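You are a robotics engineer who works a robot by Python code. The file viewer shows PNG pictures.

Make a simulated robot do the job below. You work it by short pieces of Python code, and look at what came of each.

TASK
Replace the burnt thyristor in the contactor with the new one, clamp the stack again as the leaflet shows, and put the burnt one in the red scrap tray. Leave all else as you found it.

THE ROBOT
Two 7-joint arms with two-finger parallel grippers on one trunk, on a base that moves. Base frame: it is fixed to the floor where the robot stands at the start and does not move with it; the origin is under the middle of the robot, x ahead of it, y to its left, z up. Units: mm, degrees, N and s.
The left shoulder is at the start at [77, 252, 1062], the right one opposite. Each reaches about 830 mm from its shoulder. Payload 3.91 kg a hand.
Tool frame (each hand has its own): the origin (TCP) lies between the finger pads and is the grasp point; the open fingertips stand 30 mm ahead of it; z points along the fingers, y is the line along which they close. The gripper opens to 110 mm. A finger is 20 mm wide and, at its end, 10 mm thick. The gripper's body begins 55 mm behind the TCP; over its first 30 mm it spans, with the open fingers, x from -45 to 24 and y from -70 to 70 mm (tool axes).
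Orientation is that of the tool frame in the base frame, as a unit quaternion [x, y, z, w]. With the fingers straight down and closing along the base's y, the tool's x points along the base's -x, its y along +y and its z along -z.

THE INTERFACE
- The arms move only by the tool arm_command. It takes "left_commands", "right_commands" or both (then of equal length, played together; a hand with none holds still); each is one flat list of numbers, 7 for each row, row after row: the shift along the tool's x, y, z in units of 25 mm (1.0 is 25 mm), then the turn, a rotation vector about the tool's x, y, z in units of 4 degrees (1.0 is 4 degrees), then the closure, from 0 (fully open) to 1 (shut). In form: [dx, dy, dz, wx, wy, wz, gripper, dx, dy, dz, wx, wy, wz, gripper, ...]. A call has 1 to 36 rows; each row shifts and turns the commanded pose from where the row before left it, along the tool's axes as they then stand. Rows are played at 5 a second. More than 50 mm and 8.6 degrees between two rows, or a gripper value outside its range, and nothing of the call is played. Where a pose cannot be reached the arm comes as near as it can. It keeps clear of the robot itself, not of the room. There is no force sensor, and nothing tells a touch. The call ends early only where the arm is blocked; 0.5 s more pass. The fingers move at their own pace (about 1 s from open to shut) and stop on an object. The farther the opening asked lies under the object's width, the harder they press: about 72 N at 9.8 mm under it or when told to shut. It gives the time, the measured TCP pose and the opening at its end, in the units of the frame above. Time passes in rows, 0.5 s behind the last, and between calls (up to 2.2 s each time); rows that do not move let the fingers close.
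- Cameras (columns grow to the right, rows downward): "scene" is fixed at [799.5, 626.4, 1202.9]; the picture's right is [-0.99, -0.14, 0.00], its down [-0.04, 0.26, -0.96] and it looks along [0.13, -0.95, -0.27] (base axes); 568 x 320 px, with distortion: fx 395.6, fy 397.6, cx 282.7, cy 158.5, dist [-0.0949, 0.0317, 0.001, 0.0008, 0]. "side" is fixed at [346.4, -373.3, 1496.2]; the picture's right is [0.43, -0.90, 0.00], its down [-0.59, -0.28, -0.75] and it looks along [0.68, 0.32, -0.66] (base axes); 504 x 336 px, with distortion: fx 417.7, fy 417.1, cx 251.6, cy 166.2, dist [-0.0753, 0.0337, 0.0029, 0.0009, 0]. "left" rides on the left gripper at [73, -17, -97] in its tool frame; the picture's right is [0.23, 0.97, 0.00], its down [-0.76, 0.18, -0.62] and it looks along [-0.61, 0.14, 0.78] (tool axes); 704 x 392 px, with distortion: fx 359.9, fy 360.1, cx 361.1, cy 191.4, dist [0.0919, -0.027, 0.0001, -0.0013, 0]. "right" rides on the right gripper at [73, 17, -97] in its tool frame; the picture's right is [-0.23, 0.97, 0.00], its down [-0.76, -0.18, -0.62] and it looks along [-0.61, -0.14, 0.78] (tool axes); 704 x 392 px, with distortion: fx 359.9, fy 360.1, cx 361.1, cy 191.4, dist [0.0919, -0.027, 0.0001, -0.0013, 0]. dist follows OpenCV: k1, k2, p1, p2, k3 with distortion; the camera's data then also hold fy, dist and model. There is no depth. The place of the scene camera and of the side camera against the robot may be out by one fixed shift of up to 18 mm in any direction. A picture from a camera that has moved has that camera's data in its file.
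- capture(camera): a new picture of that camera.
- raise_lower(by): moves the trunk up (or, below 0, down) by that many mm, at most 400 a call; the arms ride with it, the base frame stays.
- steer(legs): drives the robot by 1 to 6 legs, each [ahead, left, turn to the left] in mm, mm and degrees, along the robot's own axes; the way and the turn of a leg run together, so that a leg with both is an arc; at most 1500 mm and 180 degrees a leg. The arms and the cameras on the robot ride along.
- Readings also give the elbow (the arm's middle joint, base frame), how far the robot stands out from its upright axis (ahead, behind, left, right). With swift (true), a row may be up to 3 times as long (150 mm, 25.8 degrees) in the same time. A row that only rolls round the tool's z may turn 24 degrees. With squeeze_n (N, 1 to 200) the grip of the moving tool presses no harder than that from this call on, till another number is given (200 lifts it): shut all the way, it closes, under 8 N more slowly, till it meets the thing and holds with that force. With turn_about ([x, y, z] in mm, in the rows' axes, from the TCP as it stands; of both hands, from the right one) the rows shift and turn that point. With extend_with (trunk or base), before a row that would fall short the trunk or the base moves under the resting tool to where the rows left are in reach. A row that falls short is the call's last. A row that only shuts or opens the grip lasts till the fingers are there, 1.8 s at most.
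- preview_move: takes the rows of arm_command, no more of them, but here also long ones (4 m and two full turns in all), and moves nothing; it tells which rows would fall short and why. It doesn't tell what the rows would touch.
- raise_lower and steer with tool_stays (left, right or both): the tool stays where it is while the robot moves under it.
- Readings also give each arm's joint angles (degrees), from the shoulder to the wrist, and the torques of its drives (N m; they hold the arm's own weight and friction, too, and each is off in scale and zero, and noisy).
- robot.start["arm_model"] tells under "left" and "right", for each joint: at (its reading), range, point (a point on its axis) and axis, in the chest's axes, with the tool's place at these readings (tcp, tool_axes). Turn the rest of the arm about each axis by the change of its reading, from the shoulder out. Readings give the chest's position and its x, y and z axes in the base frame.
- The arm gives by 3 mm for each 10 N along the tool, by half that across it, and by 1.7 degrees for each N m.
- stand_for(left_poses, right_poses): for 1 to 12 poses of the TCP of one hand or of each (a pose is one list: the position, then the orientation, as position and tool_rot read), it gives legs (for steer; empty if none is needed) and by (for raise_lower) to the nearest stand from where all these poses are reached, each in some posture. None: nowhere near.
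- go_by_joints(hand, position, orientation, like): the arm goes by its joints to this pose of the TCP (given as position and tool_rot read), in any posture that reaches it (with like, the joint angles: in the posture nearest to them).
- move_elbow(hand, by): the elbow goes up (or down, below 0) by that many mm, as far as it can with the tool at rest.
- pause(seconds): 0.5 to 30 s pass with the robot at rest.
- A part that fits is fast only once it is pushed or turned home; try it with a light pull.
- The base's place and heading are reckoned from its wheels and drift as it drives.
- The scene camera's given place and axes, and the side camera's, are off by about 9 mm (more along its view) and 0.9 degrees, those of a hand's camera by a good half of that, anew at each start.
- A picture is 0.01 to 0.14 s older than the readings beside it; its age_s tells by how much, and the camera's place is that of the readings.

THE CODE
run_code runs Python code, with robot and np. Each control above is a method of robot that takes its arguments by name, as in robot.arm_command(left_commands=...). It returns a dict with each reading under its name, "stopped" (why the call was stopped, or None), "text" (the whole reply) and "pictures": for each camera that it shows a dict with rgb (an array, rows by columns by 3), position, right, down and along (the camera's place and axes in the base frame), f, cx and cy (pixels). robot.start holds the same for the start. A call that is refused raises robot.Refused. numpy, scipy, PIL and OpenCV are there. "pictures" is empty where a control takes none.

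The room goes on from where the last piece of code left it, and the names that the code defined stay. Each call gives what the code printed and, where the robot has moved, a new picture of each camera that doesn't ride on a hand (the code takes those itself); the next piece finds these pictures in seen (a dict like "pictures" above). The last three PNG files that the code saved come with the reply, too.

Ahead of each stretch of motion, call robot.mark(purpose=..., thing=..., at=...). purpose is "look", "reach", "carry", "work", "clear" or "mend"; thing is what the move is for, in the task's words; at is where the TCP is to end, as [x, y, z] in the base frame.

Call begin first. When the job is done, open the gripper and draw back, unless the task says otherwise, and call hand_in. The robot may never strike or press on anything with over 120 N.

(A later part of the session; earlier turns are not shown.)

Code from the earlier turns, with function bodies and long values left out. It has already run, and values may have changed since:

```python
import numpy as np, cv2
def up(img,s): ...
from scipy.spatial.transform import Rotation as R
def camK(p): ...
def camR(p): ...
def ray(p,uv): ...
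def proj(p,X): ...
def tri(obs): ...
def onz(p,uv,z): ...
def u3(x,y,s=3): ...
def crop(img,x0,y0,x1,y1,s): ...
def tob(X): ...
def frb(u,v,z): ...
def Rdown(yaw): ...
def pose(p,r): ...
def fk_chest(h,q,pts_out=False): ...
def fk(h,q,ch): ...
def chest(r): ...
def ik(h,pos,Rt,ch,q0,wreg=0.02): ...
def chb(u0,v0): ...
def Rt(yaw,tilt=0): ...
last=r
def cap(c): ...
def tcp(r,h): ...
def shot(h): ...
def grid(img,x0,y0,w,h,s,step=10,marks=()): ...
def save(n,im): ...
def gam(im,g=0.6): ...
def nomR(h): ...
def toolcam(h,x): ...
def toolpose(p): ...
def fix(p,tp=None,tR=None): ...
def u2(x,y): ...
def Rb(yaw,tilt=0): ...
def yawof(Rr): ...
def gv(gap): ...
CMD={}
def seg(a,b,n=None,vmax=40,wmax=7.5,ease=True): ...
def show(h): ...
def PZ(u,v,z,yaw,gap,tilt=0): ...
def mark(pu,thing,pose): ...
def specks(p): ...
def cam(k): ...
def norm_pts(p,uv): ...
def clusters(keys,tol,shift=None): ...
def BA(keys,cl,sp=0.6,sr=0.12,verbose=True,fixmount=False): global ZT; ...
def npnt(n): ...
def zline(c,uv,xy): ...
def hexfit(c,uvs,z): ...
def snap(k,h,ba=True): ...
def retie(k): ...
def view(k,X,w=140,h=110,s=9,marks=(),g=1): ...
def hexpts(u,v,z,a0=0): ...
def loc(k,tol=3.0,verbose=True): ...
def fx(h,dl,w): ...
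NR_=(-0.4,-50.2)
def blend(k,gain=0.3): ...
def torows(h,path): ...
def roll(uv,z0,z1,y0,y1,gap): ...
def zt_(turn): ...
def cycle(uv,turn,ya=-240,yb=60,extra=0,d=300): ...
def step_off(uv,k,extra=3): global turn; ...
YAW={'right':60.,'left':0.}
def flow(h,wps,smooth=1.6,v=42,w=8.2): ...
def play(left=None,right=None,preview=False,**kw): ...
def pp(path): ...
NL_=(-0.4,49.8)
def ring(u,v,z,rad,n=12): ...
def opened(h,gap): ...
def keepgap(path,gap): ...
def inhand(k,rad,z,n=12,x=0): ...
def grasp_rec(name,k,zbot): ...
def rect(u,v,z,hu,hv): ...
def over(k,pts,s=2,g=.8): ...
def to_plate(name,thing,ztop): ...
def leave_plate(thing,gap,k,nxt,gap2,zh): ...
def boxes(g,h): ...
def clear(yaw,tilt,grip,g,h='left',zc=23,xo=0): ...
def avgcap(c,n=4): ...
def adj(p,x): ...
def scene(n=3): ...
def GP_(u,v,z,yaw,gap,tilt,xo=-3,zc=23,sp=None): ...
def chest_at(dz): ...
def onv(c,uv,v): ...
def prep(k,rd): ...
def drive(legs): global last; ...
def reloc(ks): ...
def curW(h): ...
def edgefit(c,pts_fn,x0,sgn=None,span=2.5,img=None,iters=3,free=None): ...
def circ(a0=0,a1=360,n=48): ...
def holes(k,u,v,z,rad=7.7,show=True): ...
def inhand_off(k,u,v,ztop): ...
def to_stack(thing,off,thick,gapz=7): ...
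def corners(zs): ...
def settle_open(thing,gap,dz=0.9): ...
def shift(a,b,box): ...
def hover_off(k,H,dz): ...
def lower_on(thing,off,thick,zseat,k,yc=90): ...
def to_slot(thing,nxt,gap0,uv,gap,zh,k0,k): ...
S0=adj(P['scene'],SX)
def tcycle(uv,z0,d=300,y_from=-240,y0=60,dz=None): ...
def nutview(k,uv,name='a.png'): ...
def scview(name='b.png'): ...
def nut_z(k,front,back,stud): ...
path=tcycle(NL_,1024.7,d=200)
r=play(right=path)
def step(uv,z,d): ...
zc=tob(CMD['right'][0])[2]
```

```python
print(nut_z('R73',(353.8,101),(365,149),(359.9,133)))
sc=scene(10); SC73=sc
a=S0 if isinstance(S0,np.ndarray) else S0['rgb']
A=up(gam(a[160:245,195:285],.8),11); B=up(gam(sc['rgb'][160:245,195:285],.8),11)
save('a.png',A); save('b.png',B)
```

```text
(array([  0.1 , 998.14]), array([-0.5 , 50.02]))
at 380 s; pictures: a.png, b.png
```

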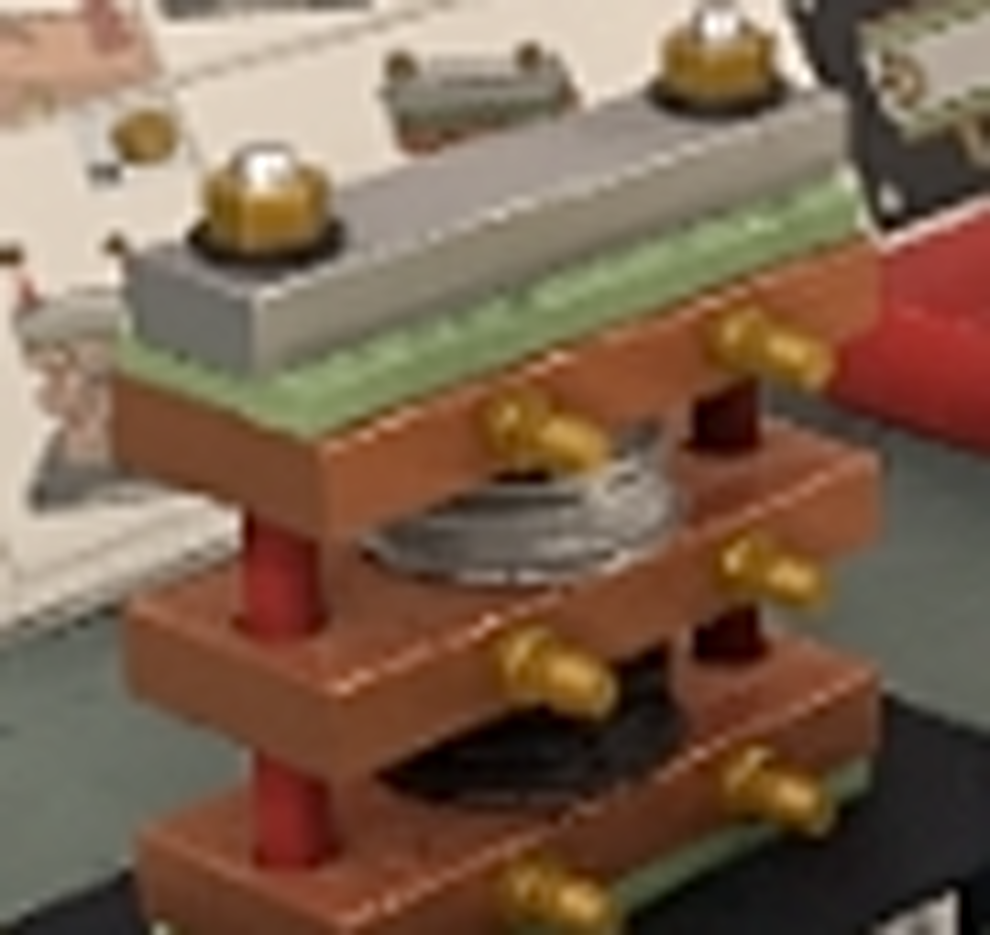

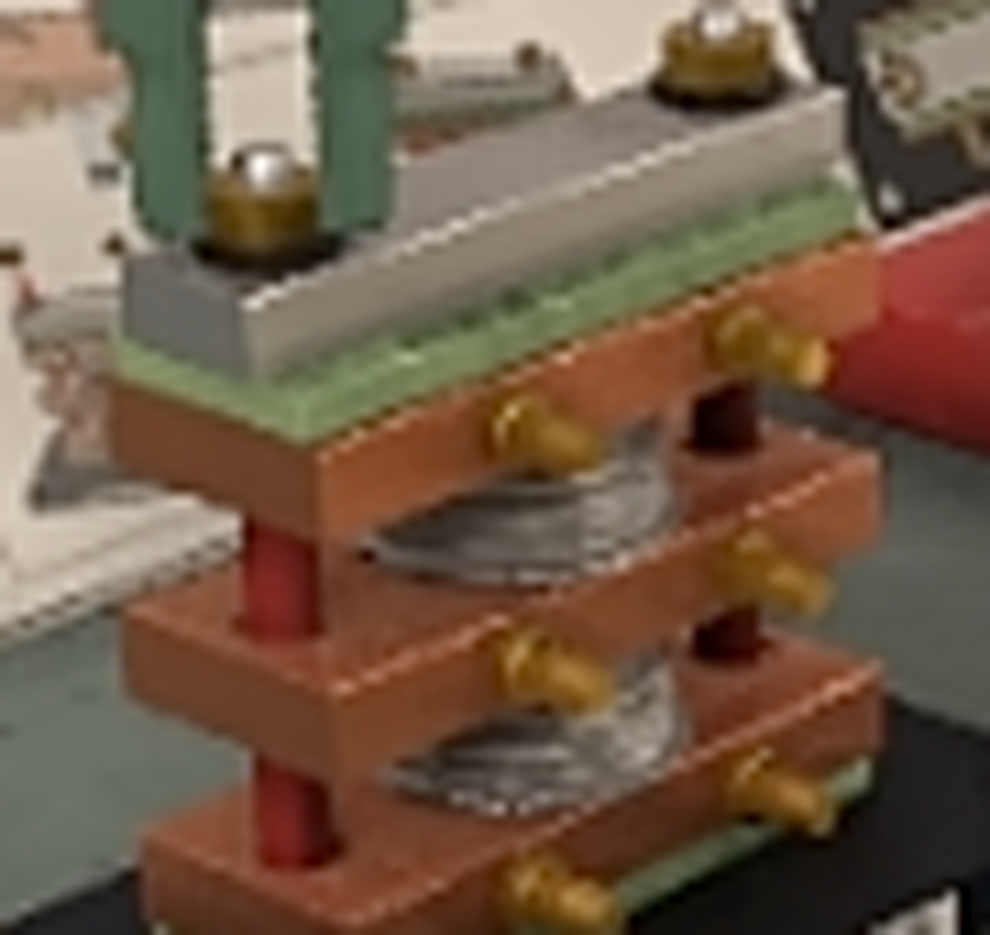

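```python
boxes={'barL':(208,184,224,195),'barR':(262,169,273,177),'c3L':(205,194,226,209),'c3R':(268,180,277,190),'c2L':(205,215,228,230),'c2R':(270,200,277,210),'nutR':(253,160,268,171),'nutL':(214,172,224,185),'base':(180,245,230,280)}
for n,b in boxes.items(): print(n,shift(S0,SC73,b))
# px per mm
p=proj(SC73,[frb(0,50,990),frb(0,50,991),frb(0,-50,990),frb(0,-50,991)]); print(p[1]-p[0],p[3]-p[2])
def nv(k,uv): 
    c=cam(k); return view(k,frb(*uv,995),w=150,h=110,s=7,marks=[frb(uv[0]+12*np.cos(a),uv[1]+12*np.sin(a),990.5) for a in np.arange(16)*np.pi/8],g=.6)
save('a.png',nv('R14',NL_)); save('b.png',nv('R73',NL_))
```

```text
barL [-0.24  0.4 ]
barR [-0.31 -0.36]
c3L [-0.22  0.23]
c3R [ 0.13 -0.14]
c2L [-0.07  0.07]
c2R [0.1  0.12]
nutR [-0.07 -0.44]
nutL [ 0.05 -0.01]
base [0.01 0.02]
[-0.02500731 -0.57230908] [-0.00659174 -0.52078683]
at 380 s; pictures: a.png, b.png
```

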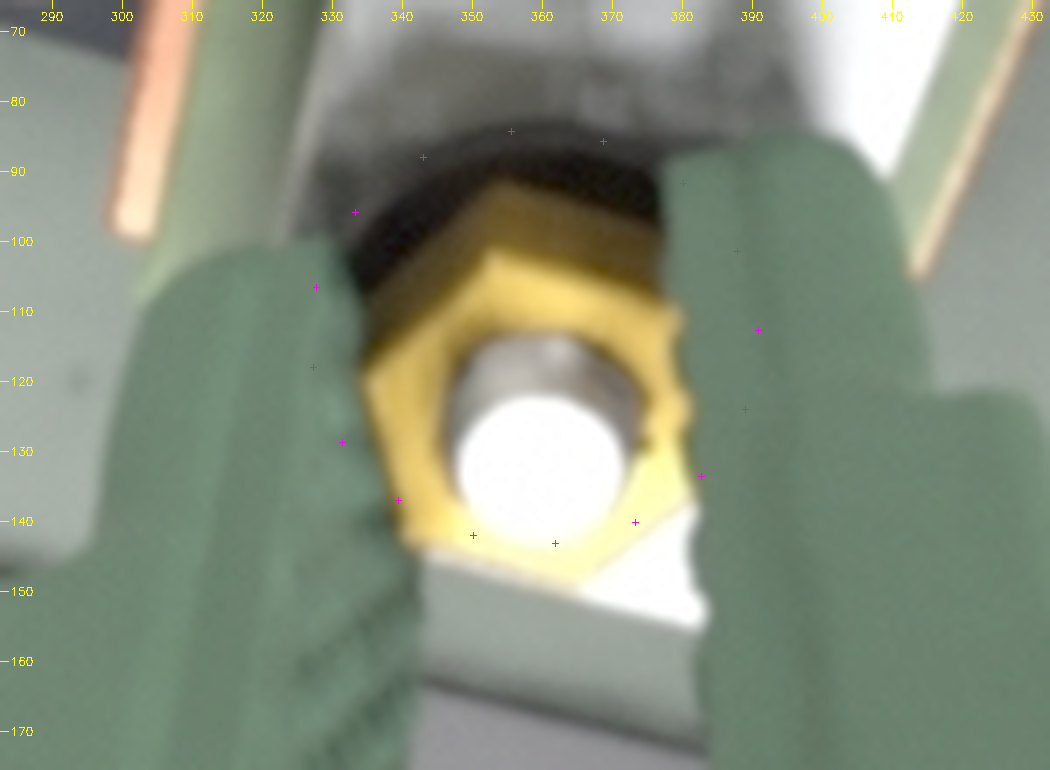

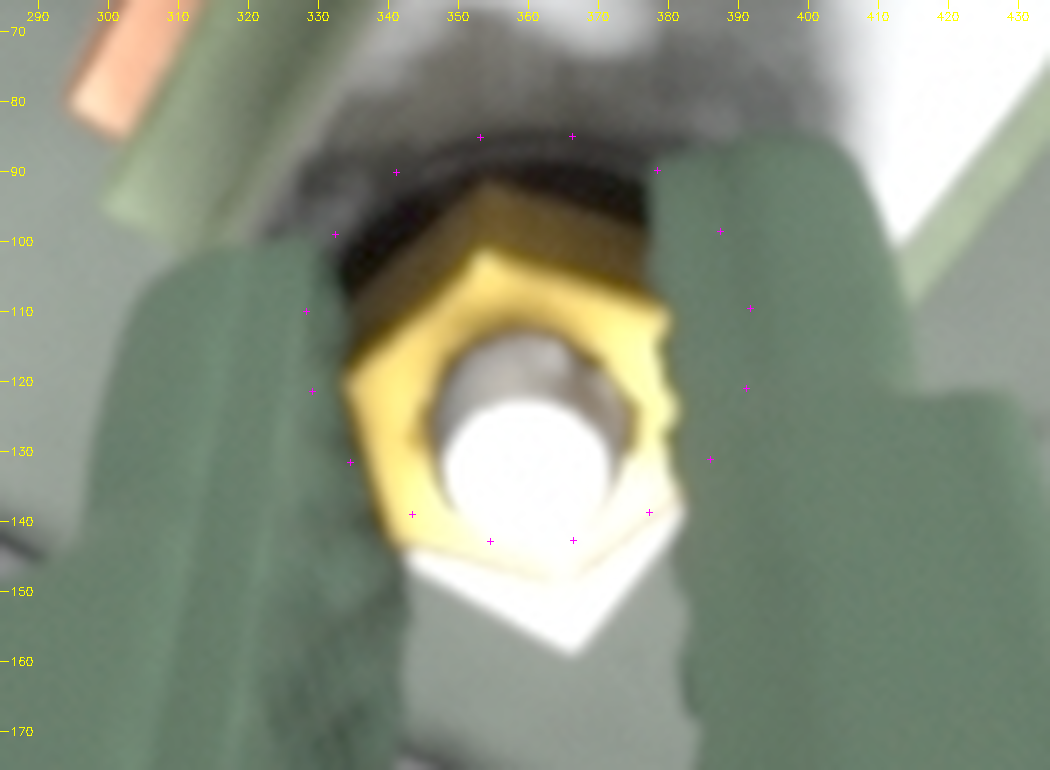

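```python
mark('mend','second nut',PZ(*NL_,zc,-160,0))
play(right=[PZ(*NL_,zc,y,0)+[y] for y in (-202,-181,-160)])
SC74=scene(10)
for n,b in boxes.items(): print(n,shift(S0,SC74,b),shift(SC73,SC74,b))
save('b.png',up(gam(SC74['rgb'][150:210,190:280],.8),10))
```

```text
right t 381.5 cmd [  -0.4   49.8 1023.9] rd-cmd [0.4 0.1 0.2] fk-cmd [0.  0.8 1. ] yaw -160.2 rot [-0.24 -0.09 -0.2 ] gap 15.9 q [118, 2, -104, 90, -78, 77, 67] tq [13.18, 1.02, 8.14, -0.5, 0.23, -0.28, -0.04]
barL [-0.62  0.12] [-0.08 -0.4 ]
barR [-0.33 -0.02] [0.04 0.25]
c3L [-0.09  0.07] [ 0.14 -0.18]
c3R [-0.12  0.08] [-0.17  0.14]
c2L [-0.11  0.04] [-0.04 -0.01]
c2R [0.18 0.16] [0.05 0.03]
nutR [-0.04 -0.32] [0.03 0.13]
nutL [-2.21  0.16] [-1.22  0.05]
base [-0.    0.02] [-0.01 -0.  ]
at 381 s; pictures: scene, side, b.png
```

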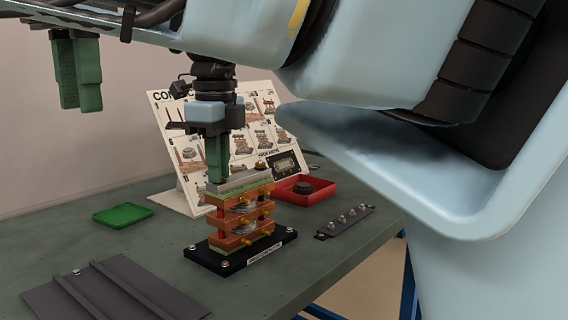

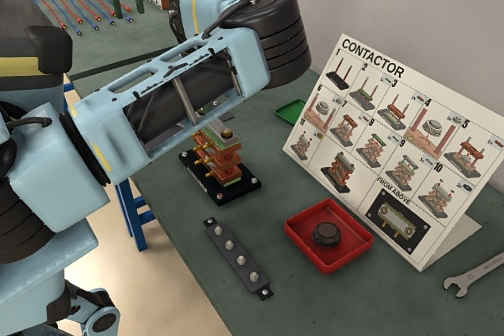

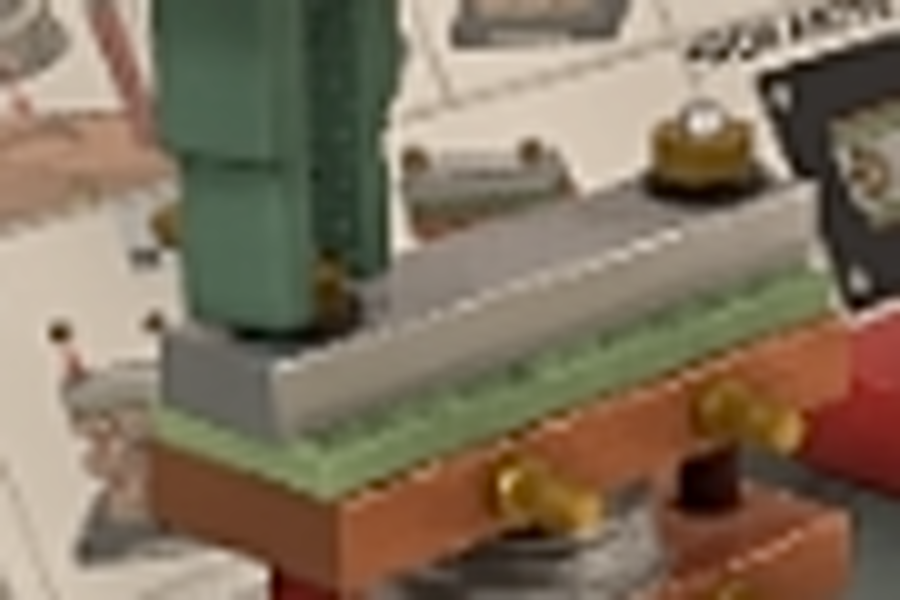

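```python
b=tob(CMD['right'][0])
path=keepgap(flow('right',[[b[0],b[1],1046,-125,28,0,12],[0,0,1052,-50,28],[*NR_,1046,25,28],[*NR_,1025.2,60,28,0,10]]),28)
print(len(path), play(right=path,preview=True)['text'])
mark('reach','nut',path[-1]); play(right=opened('right',28)+path)
snap('R75','right'); loc('R75'); nutview('R75',NR_)
SC75=scene(10)
for n,b in boxes.items(): print(n,shift(S0,SC75,b))
save('b.png',up(gam(SC75['rgb'][150:210,190:280],.8),10))
```

```text
29 rows: every row is in reach
29 every row is in reach
right t 388.2 cmd [  -0.4  -50.2 1025.2] rd-cmd [-1.4 -0.5  0.2] fk-cmd [-1.8 -0.2 -0.6] yaw 59.9 rot [-0.25  0.06 -0.14] gap 27.7 q [111, 21, -96, 105, -87, 85, -154] tq [13.58, -0.05, 7.71, -0.36, 0.01, 0.14, 0.02]
R75 n 14 at [  -1.67  -50.57 1024.94] err [-1.27 -0.37 -0.26] yaw 59.9 rot [-0.19  0.04 -0.11] e [ 0.12 -0.08  0.38  0.   -0.02 -0.01]
barL [-0.49 -0.11]
barR [-0.18  0.11]
c3L [-0.07  0.  ]
c3R [-0.06  0.05]
c2L [-0.11  0.04]
c2R [0.13 0.16]
nutR [ 0.73 -0.31]
nutL [ 0.04 -0.18]
base [0.01 0.01]
at 388 s; pictures: scene, side, a.png, b.png
```

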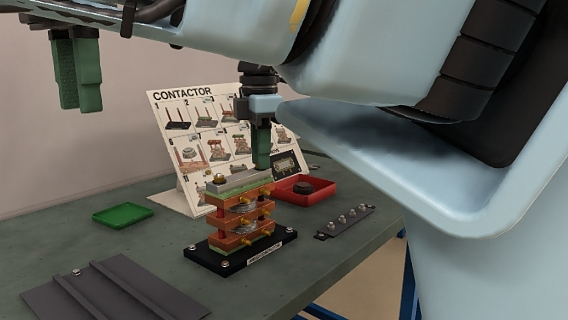

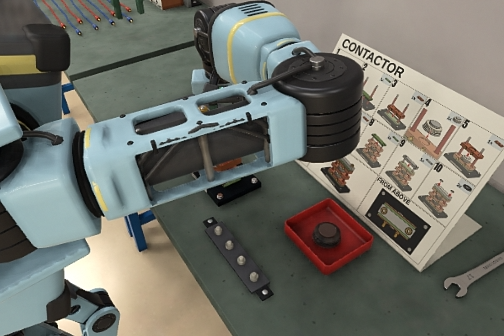

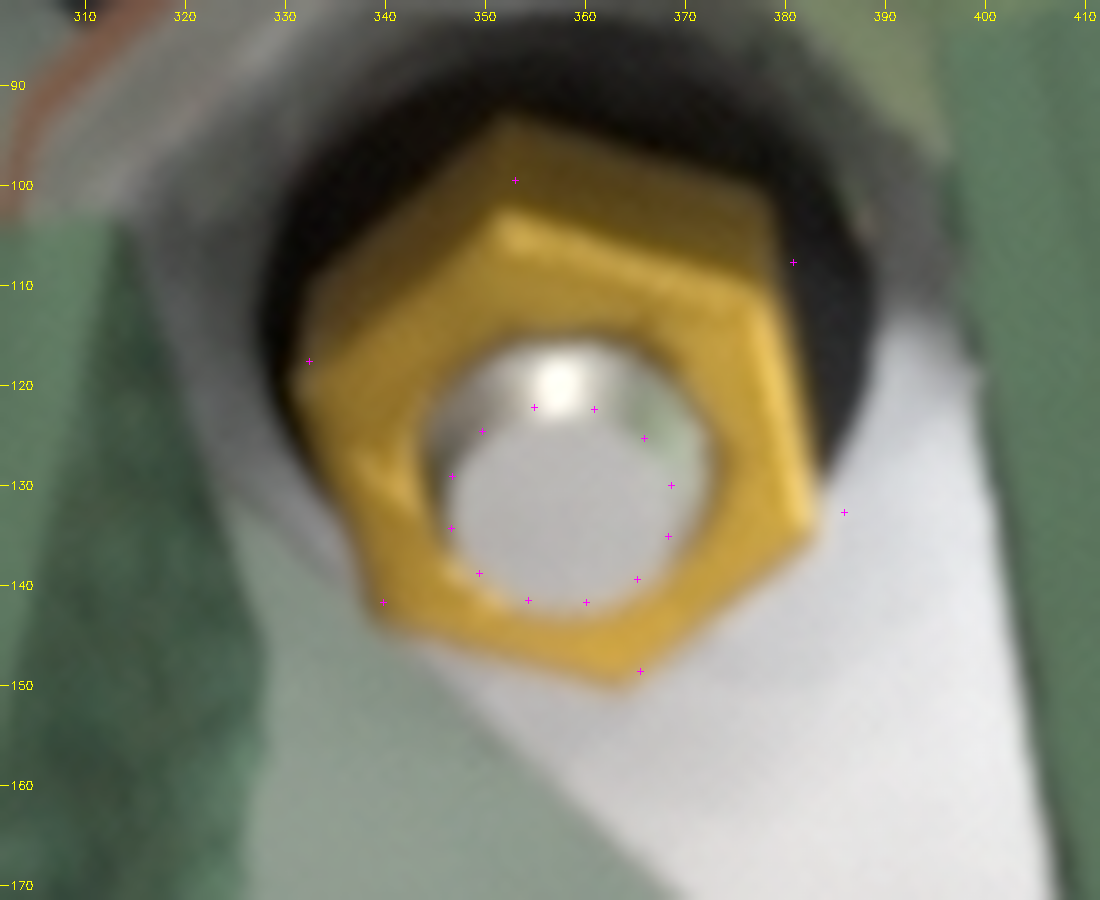

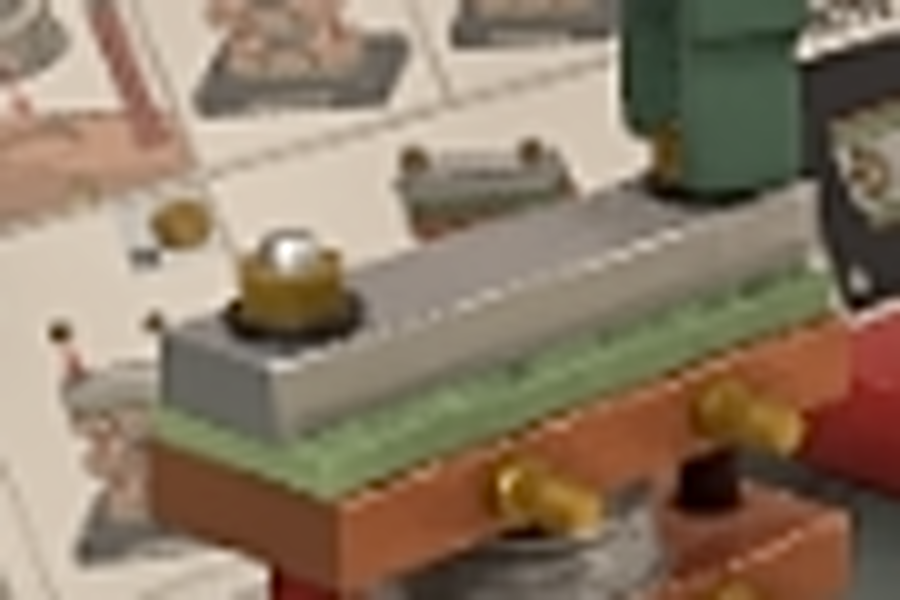

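```python
blend('R75',0.7)
path=[PZ(*NR_,1024.8,60,28),PZ(*NR_,1024.8,60,0)]+roll(NR_,1024.8,1023.9,60,-150,0)
mark('work','nut',path[-1]); play(right=path)
zc=1023.9
def level(ref):
    s=scene(6); return {n:float(shift(ref,s,boxes[n])[1]) for n in ('barL','c3L','c3R','c2L','c2R')},s
print(level(SC75)[0])
for i in range(4):
    tq,lag,g=step(NR_,zc,15)
    lv,s=level(SC75); print(lv)
    if abs(tq)>0.25 or g>16.3 or lv['c3R']>0.2: break
snap('R76','right'); loc('R76'); nutview('R76',NR_); sc=scview()
```

```text
right t 391.4 cmd [  -0.4  -50.2 1023.9] rd-cmd [ 0.   0.  -0.6] fk-cmd [-0.3 -0.4 -0.4] yaw -150.0 rot [-0.   -0.11  0.02] gap 15.8 q [115, 20, -101, 105, -84, 80, 55] tq [14.26, 0.28, 8.27, -1.72, -0.13, -0.32, 0.04]
{'barL': -0.02, 'c3L': -0.03, 'c3R': -0.03, 'c2L': -0.02, 'c2R': 0.06}
yaw -164.99999999999997 lag 0.06 tq7 0.09 gap 15.8 None
{'barL': -0.02, 'c3L': -0.04, 'c3R': -0.01, 'c2L': -0.02, 'c2R': 0.15}
yaw -179.99999999999997 lag 0.15 tq7 0.14 gap 15.8 None
{'barL': -0.03, 'c3L': -0.04, 'c3R': -0.0, 'c2L': -0.02, 'c2R': 0.18}
yaw -194.99999999999997 lag 0.43 tq7 0.15 gap 15.8 None
{'barL': 0.01, 'c3L': -0.03, 'c3R': -0.01, 'c2L': -0.01, 'c2R': 0.17}
yaw -209.99999999999997 lag 0.45 tq7 0.27 gap 15.8 None
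{'barL': -0.03, 'c3L': -0.04, 'c3R': -0.0, 'c2L': -0.01, 'c2R': 0.11}
R76 n 9 at [  -0.24  -50.14 1023.61] err [ 0.16  0.06 -0.29] yaw 150.4 rot [-0.14 -0.07  0.39] e [-0.15 -0.13  0.22  0.01  0.03  0.02]
at 394 s; pictures: scene, side, a.png, b.png
```

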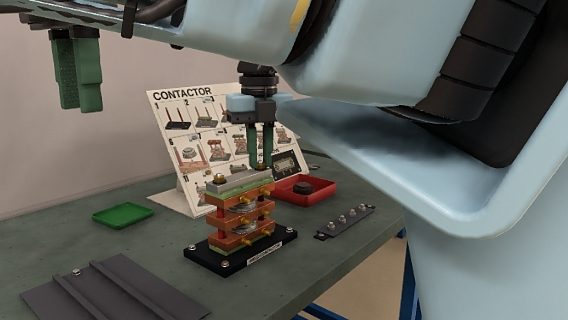

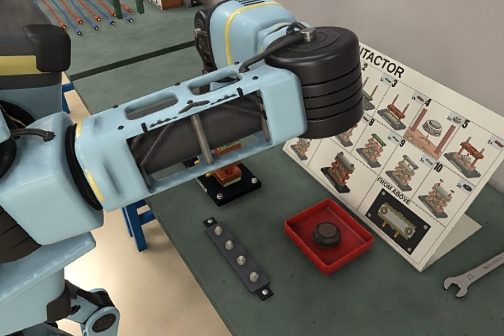

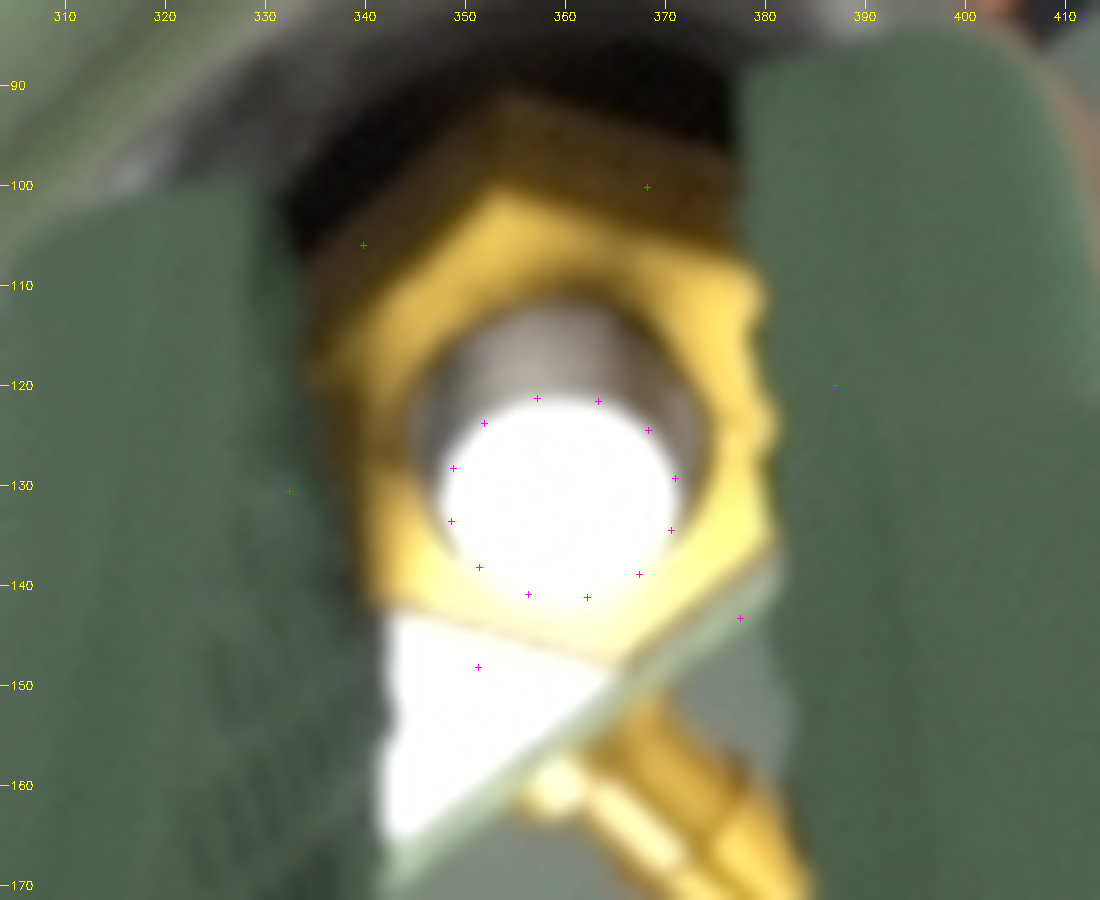

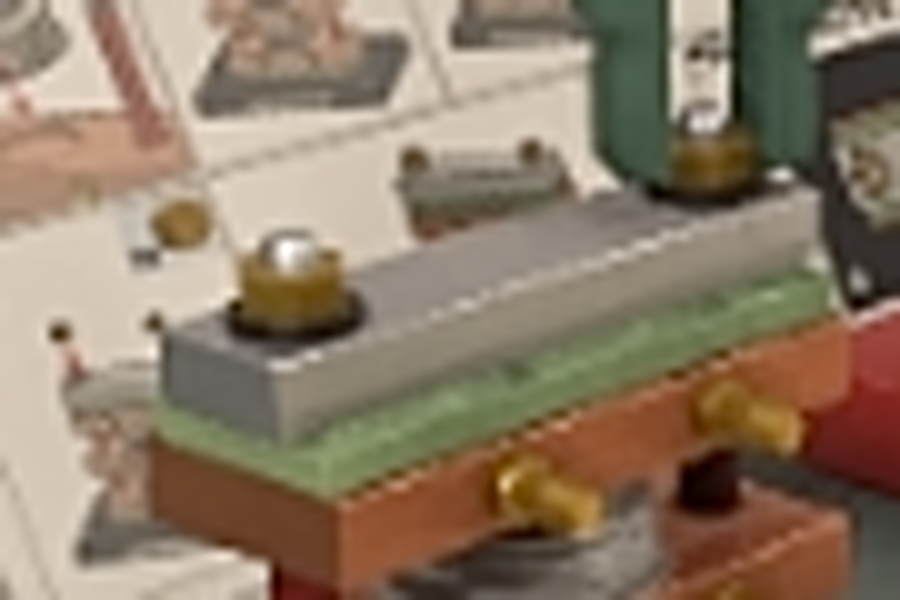

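```python
print(nut_z('R76',(353.7,100),(365.3,148.3),(359.6,131.7)))
mark('work','nut',PZ(*NR_,zc,-240,0))
for i in range(2):
    tq,lag,g=step(NR_,zc,12)
    lv,s=level(SC75); print(lv)
    if abs(tq)>0.45 or g>16.3 or lv['c3R']>0.15: break
snap('R77','right'); loc('R77'); nutview('R77',NR_); sc=scview()
```

```text
(array([  0.04, 998.46]), array([ -0.41, -50.09]))
yaw -221.99999999999997 lag 0.62 tq7 0.34 gap 15.8 None
{'barL': -0.02, 'c3L': -0.05, 'c3R': 0.0, 'c2L': -0.02, 'c2R': 0.16}
yaw -233.99999999999997 lag 1.14 tq7 0.45 gap 15.8 None
{'barL': -0.02, 'c3L': -0.05, 'c3R': -0.02, 'c2L': -0.01, 'c2R': 0.19}
R77 n 22 at [  -0.28  -50.12 1023.43] err [ 0.12  0.08 -0.47] yaw 127.2 rot [-0.08  0.05  1.22] e [ 0.18  0.04  0.55  0.05 -0.06  0.04]
at 395 s; pictures: scene, side, a.png, b.png
```

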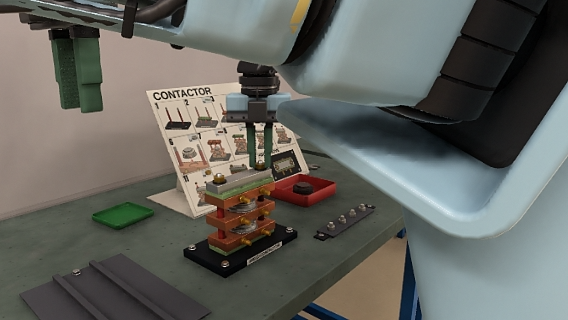

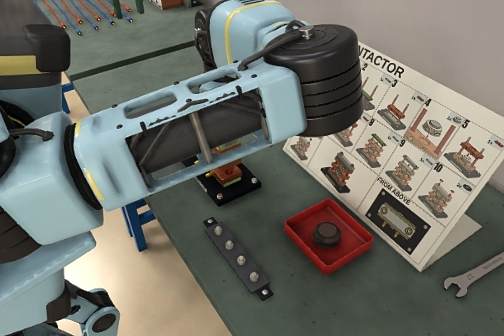

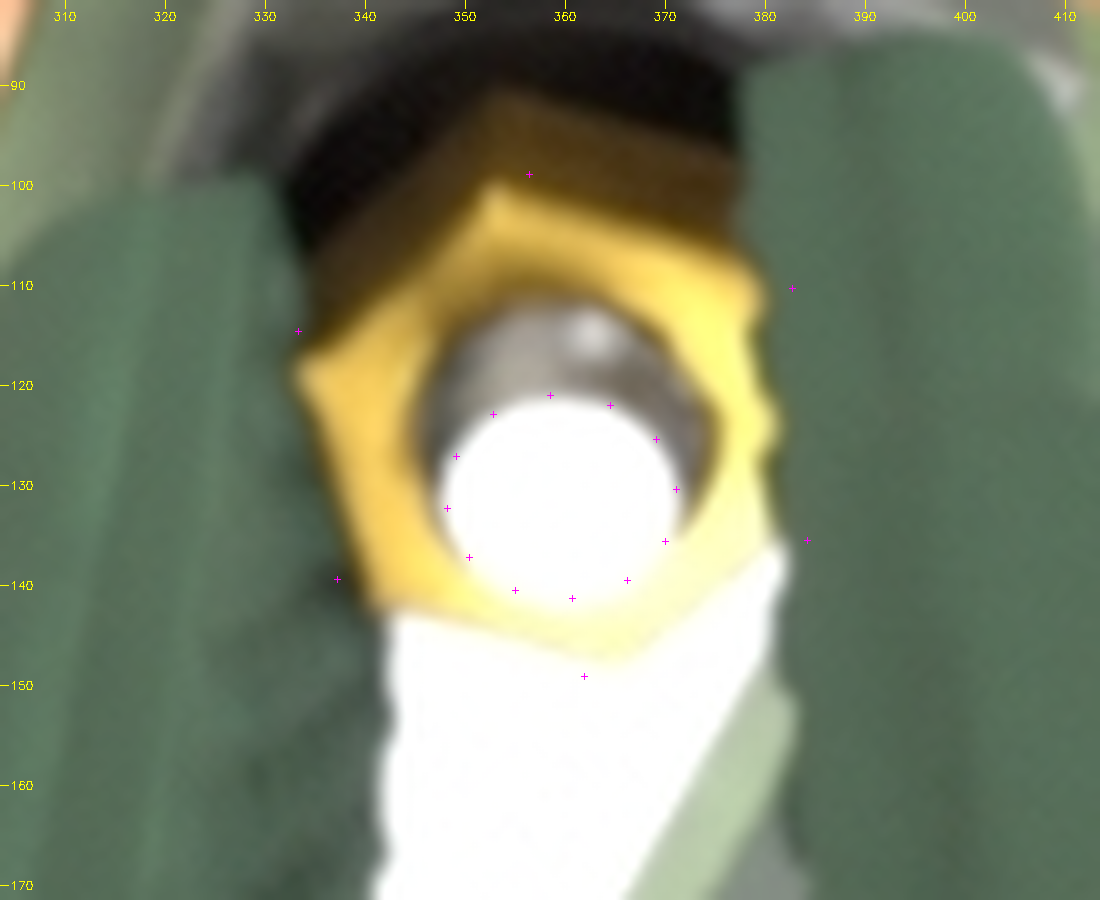

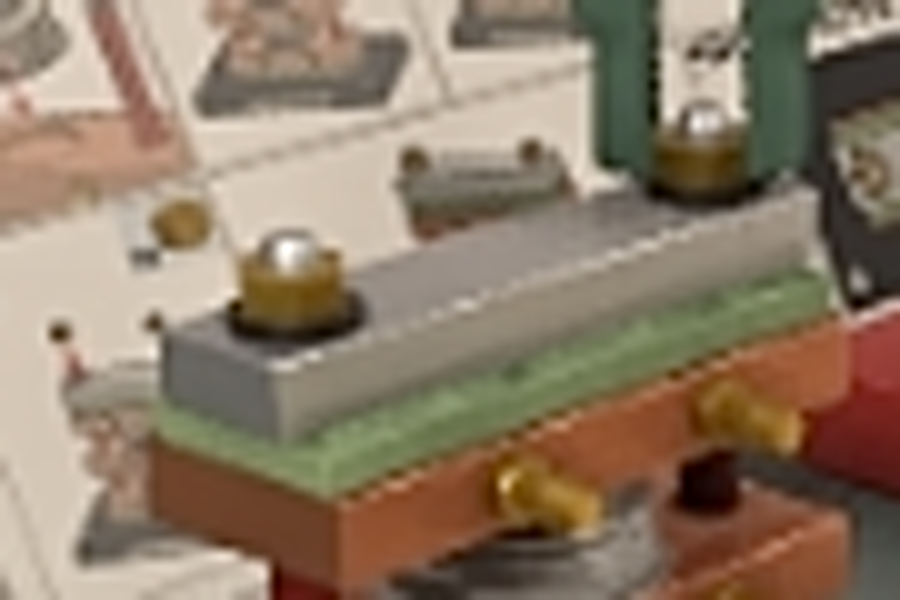

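```python
b=tob(CMD['right'][0])
path=keepgap(flow('right',[[b[0],b[1],1046,-212,28,0,12],[0,0,1052,-167,28],[*NL_,1046,-122,28],[*NL_,1024.6,-100,28,0,10]]),28)
print(len(path), play(right=path,preview=True)['text'])
mark('reach','second nut',path[-1]); play(right=opened('right',28)+path)
snap('R78','right'); loc('R78')
save('a.png',view('R78',frb(*NL_,1000),w=110,h=90,s=10,marks=list(hexpts(*NL_,998.5,-100))+[frb(NL_[0]+4*np.cos(a),NL_[1]+4*np.sin(a),1003) for a in np.arange(12)*np.pi/6],g=.8))
SC78=scene(10)
for n,b in boxes.items(): print(n,shift(S0,SC78,b))
save('b.png',up(gam(SC78['rgb'][150:210,190:280],.8),10))
```

```text
18 rows: every row is in reach
18 every row is in reach
right t 399.0 cmd [  -0.4   49.8 1024.6] rd-cmd [-0.8 -0.4 -0.4] fk-cmd [-0.8 -0.8 -0. ] yaw -99.9 rot [ 0.09 -0.21  0.1 ] gap 27.8 q [112, 4, -97, 90, -85, 84, 7] tq [13.94, 0.81, 7.77, -0.71, -0.01, 0.09, 0.0]
R78 n 18 at [  -0.71   50.38 1025.06] err [-0.31  0.58  0.46] yaw -100.0 rot [ 0.14 -0.19 -0.03] e [ 0.41  0.36  0.4   0.01 -0.04 -0.05]
barL [-0.52  0.02]
barR [-0.19  0.17]
c3L [-0.05  0.  ]
c3R [-0.07  0.1 ]
c2L [-0.07  0.  ]
c2R [0.11 0.31]
nutR [ 0.01 -0.  ]
nutL [-0.59 -0.16]
base [-0.01  0.03]
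at 399 s; pictures: scene, side, a.png, b.png
```

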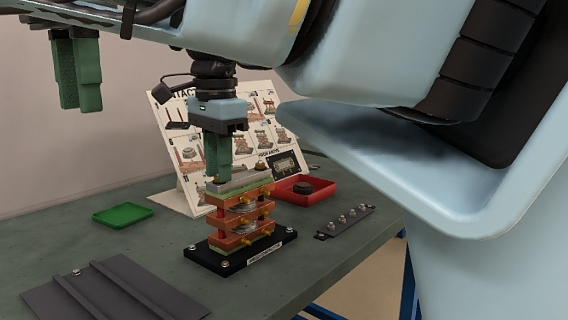

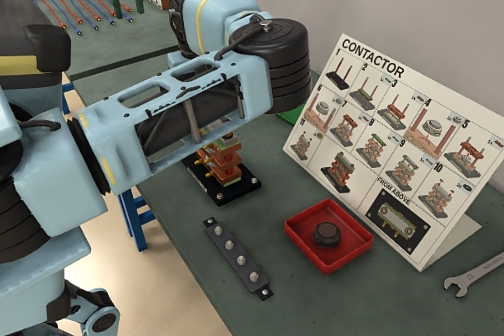

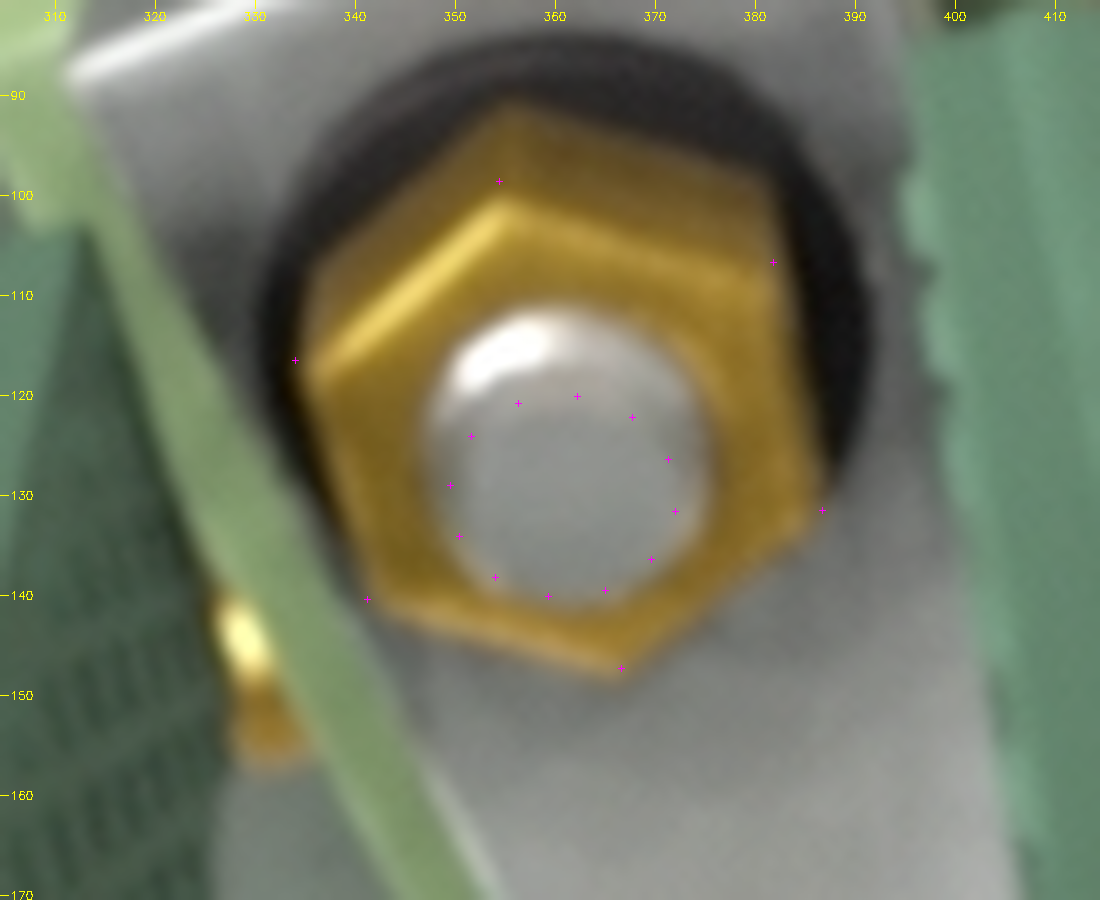

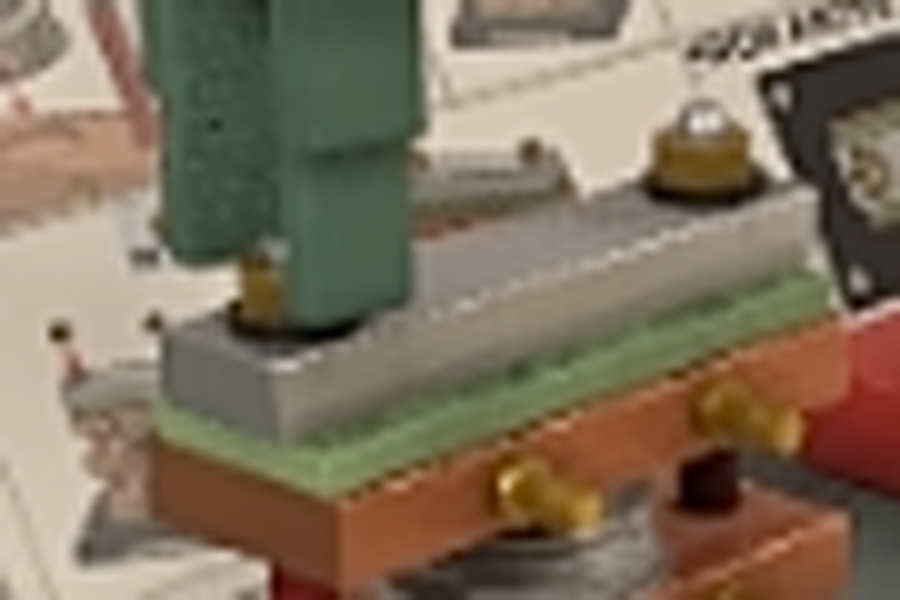

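```python
blend('R78',0.6)
zc=1024.0
mark('work','second nut',PZ(*NL_,zc,-175,0))
play(right=[PZ(*NL_,zc,-100,28),PZ(*NL_,zc,-100,0)])
for d in (20,18,15,12,10):
    tq,lag,g=step(NL_,zc,d)
    lv,s=level(SC78); print(lv)
    if abs(tq)>0.65 or g>16.3 or lv['c3L']>0.15: break
snap('R79','right'); loc('R79'); nutview('R79',NL_); sc=scview()
```

```text
right t 399.7 cmd [  -0.4   49.8 1024. ] rd-cmd [-0.5  0.4 -0.4] fk-cmd [ 0.  -1.1  0.7] yaw -100.0 rot [ 0.09 -0.21 -0.  ] gap 15.5 q [112, 4, -97, 90, -85, 83, 7] tq [13.84, 1.87, 7.6, -0.71, 0.0, 0.19, -0.03]
yaw -120.0 lag 0.69 tq7 0.29 gap 15.5 None
{'barL': 0.02, 'c3L': 0.01, 'c3R': 0.0, 'c2L': 0.0, 'c2R': -0.03}
yaw -138.0 lag 0.98 tq7 0.43 gap 15.5 None
{'barL': 0.02, 'c3L': 0.03, 'c3R': -0.01, 'c2L': 0.03, 'c2R': -0.01}
yaw -153.0 lag 1.19 tq7 0.54 gap 15.6 None
{'barL': -0.01, 'c3L': 0.06, 'c3R': -0.01, 'c2L': 0.04, 'c2R': -0.01}
yaw -165.0 lag 1.33 tq7 0.63 gap 16.3 None
{'barL': 0.06, 'c3L': 0.08, 'c3R': -0.01, 'c2L': 0.06, 'c2R': -0.04}
yaw -175.0 lag 1.77 tq7 0.71 gap 16.2 None
{'barL': 0.04, 'c3L': 0.08, 'c3R': -0.02, 'c2L': 0.05, 'c2R': -0.07}
R79 n 10 at [  -0.63   49.5  1024.21] err [-0.23 -0.3   0.21] yaw -173.2 rot [-0.23 -0.29  1.81] e [ 0.44 -0.29  0.54  0.02 -0.02  0.02]
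at 403 s; pictures: scene, side, a.png, b.png
```

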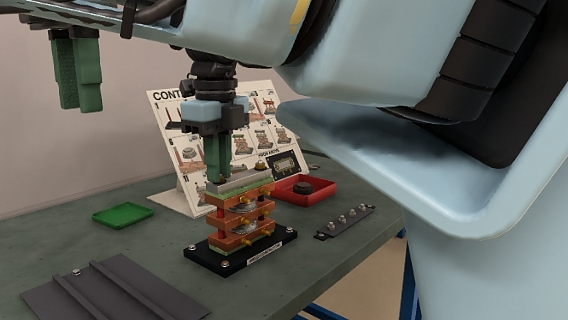

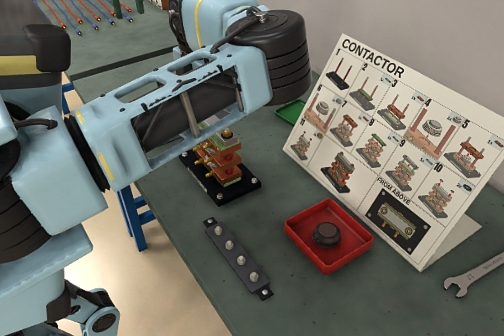

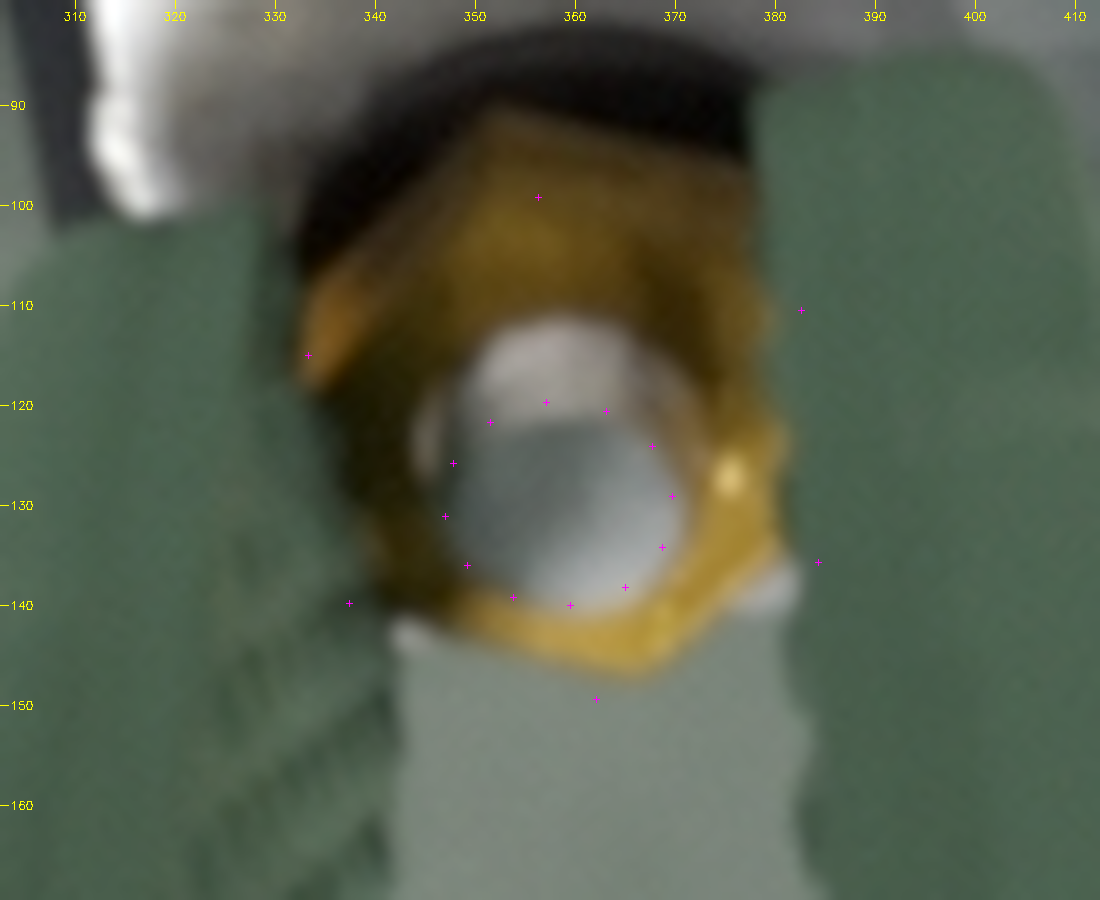

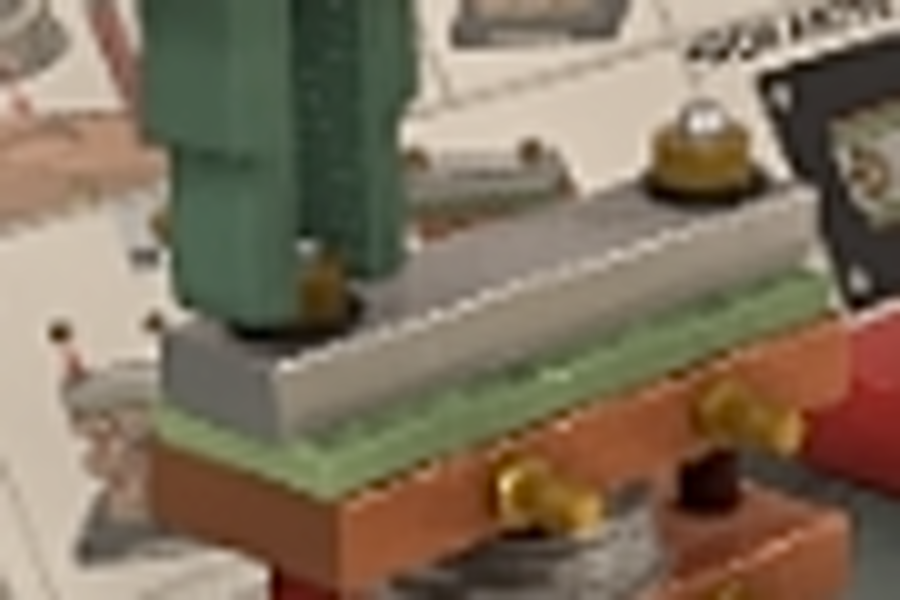

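```python
b=tob(CMD['right'][0])
path=flow('right',[[b[0],b[1],1046,-175,30,0,12],[b[0]-5,b[1]-10,1085,-165,45,0,30],[-70,-190,1170,-110,80]])
for q in path: q[2]=min(q[2],gv(30))
print(len(path), play(right=path,preview=True)['text'])
mark('clear','second nut',path[-1]); play(right=opened('right',30)+path)
SCF=scene(10)
for n,b in boxes.items(): print(n,shift(S0,SCF,b))
A=up(gam(S0['rgb'][150:285,175:310],.8),5); B=up(gam(SCF['rgb'][150:285,175:310],.8),5)
save('a.png',np.hstack([A,B]))
save('b.png',np.vstack([up(gam(S0['rgb'],.8),2),up(gam(SCF['rgb'],.8),2)]))
sd=np.mean([robot.capture(camera='side')['pictures']['side']['rgb'].astype(float) for i in range(5)],0).astype(np.uint8)
save('c.png',np.vstack([up(robot.start['pictures']['side']['rgb'],2),up(sd,2)]))
```

```text
12 rows: every row is in reach
12 every row is in reach
right t 406.3 cmd [ -70. -190. 1170.] rd-cmd [ 1.   0.1 -1. ] fk-cmd [-0.2 -0.7 -1.4] yaw -110.0 rot [0.11 0.04 0.01] gap 80.1 q [124, 46, -82, 125, -68, 99, 14] tq [11.16, -2.21, 6.7, -3.16, 0.06, 0.17, 0.01]
barL [-0.44 -0.11]
barR [-0.28  0.07]
c3L [-0.05  0.01]
c3R [-0.04  0.03]
c2L [-0.08  0.1 ]
c2R [0.02 0.31]
nutR [-0.02 -0.01]
nutL [ 0.01 -0.1 ]
base [-0.    0.02]
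at 406 s; pictures: scene, side, a.png, b.png, c.png
```

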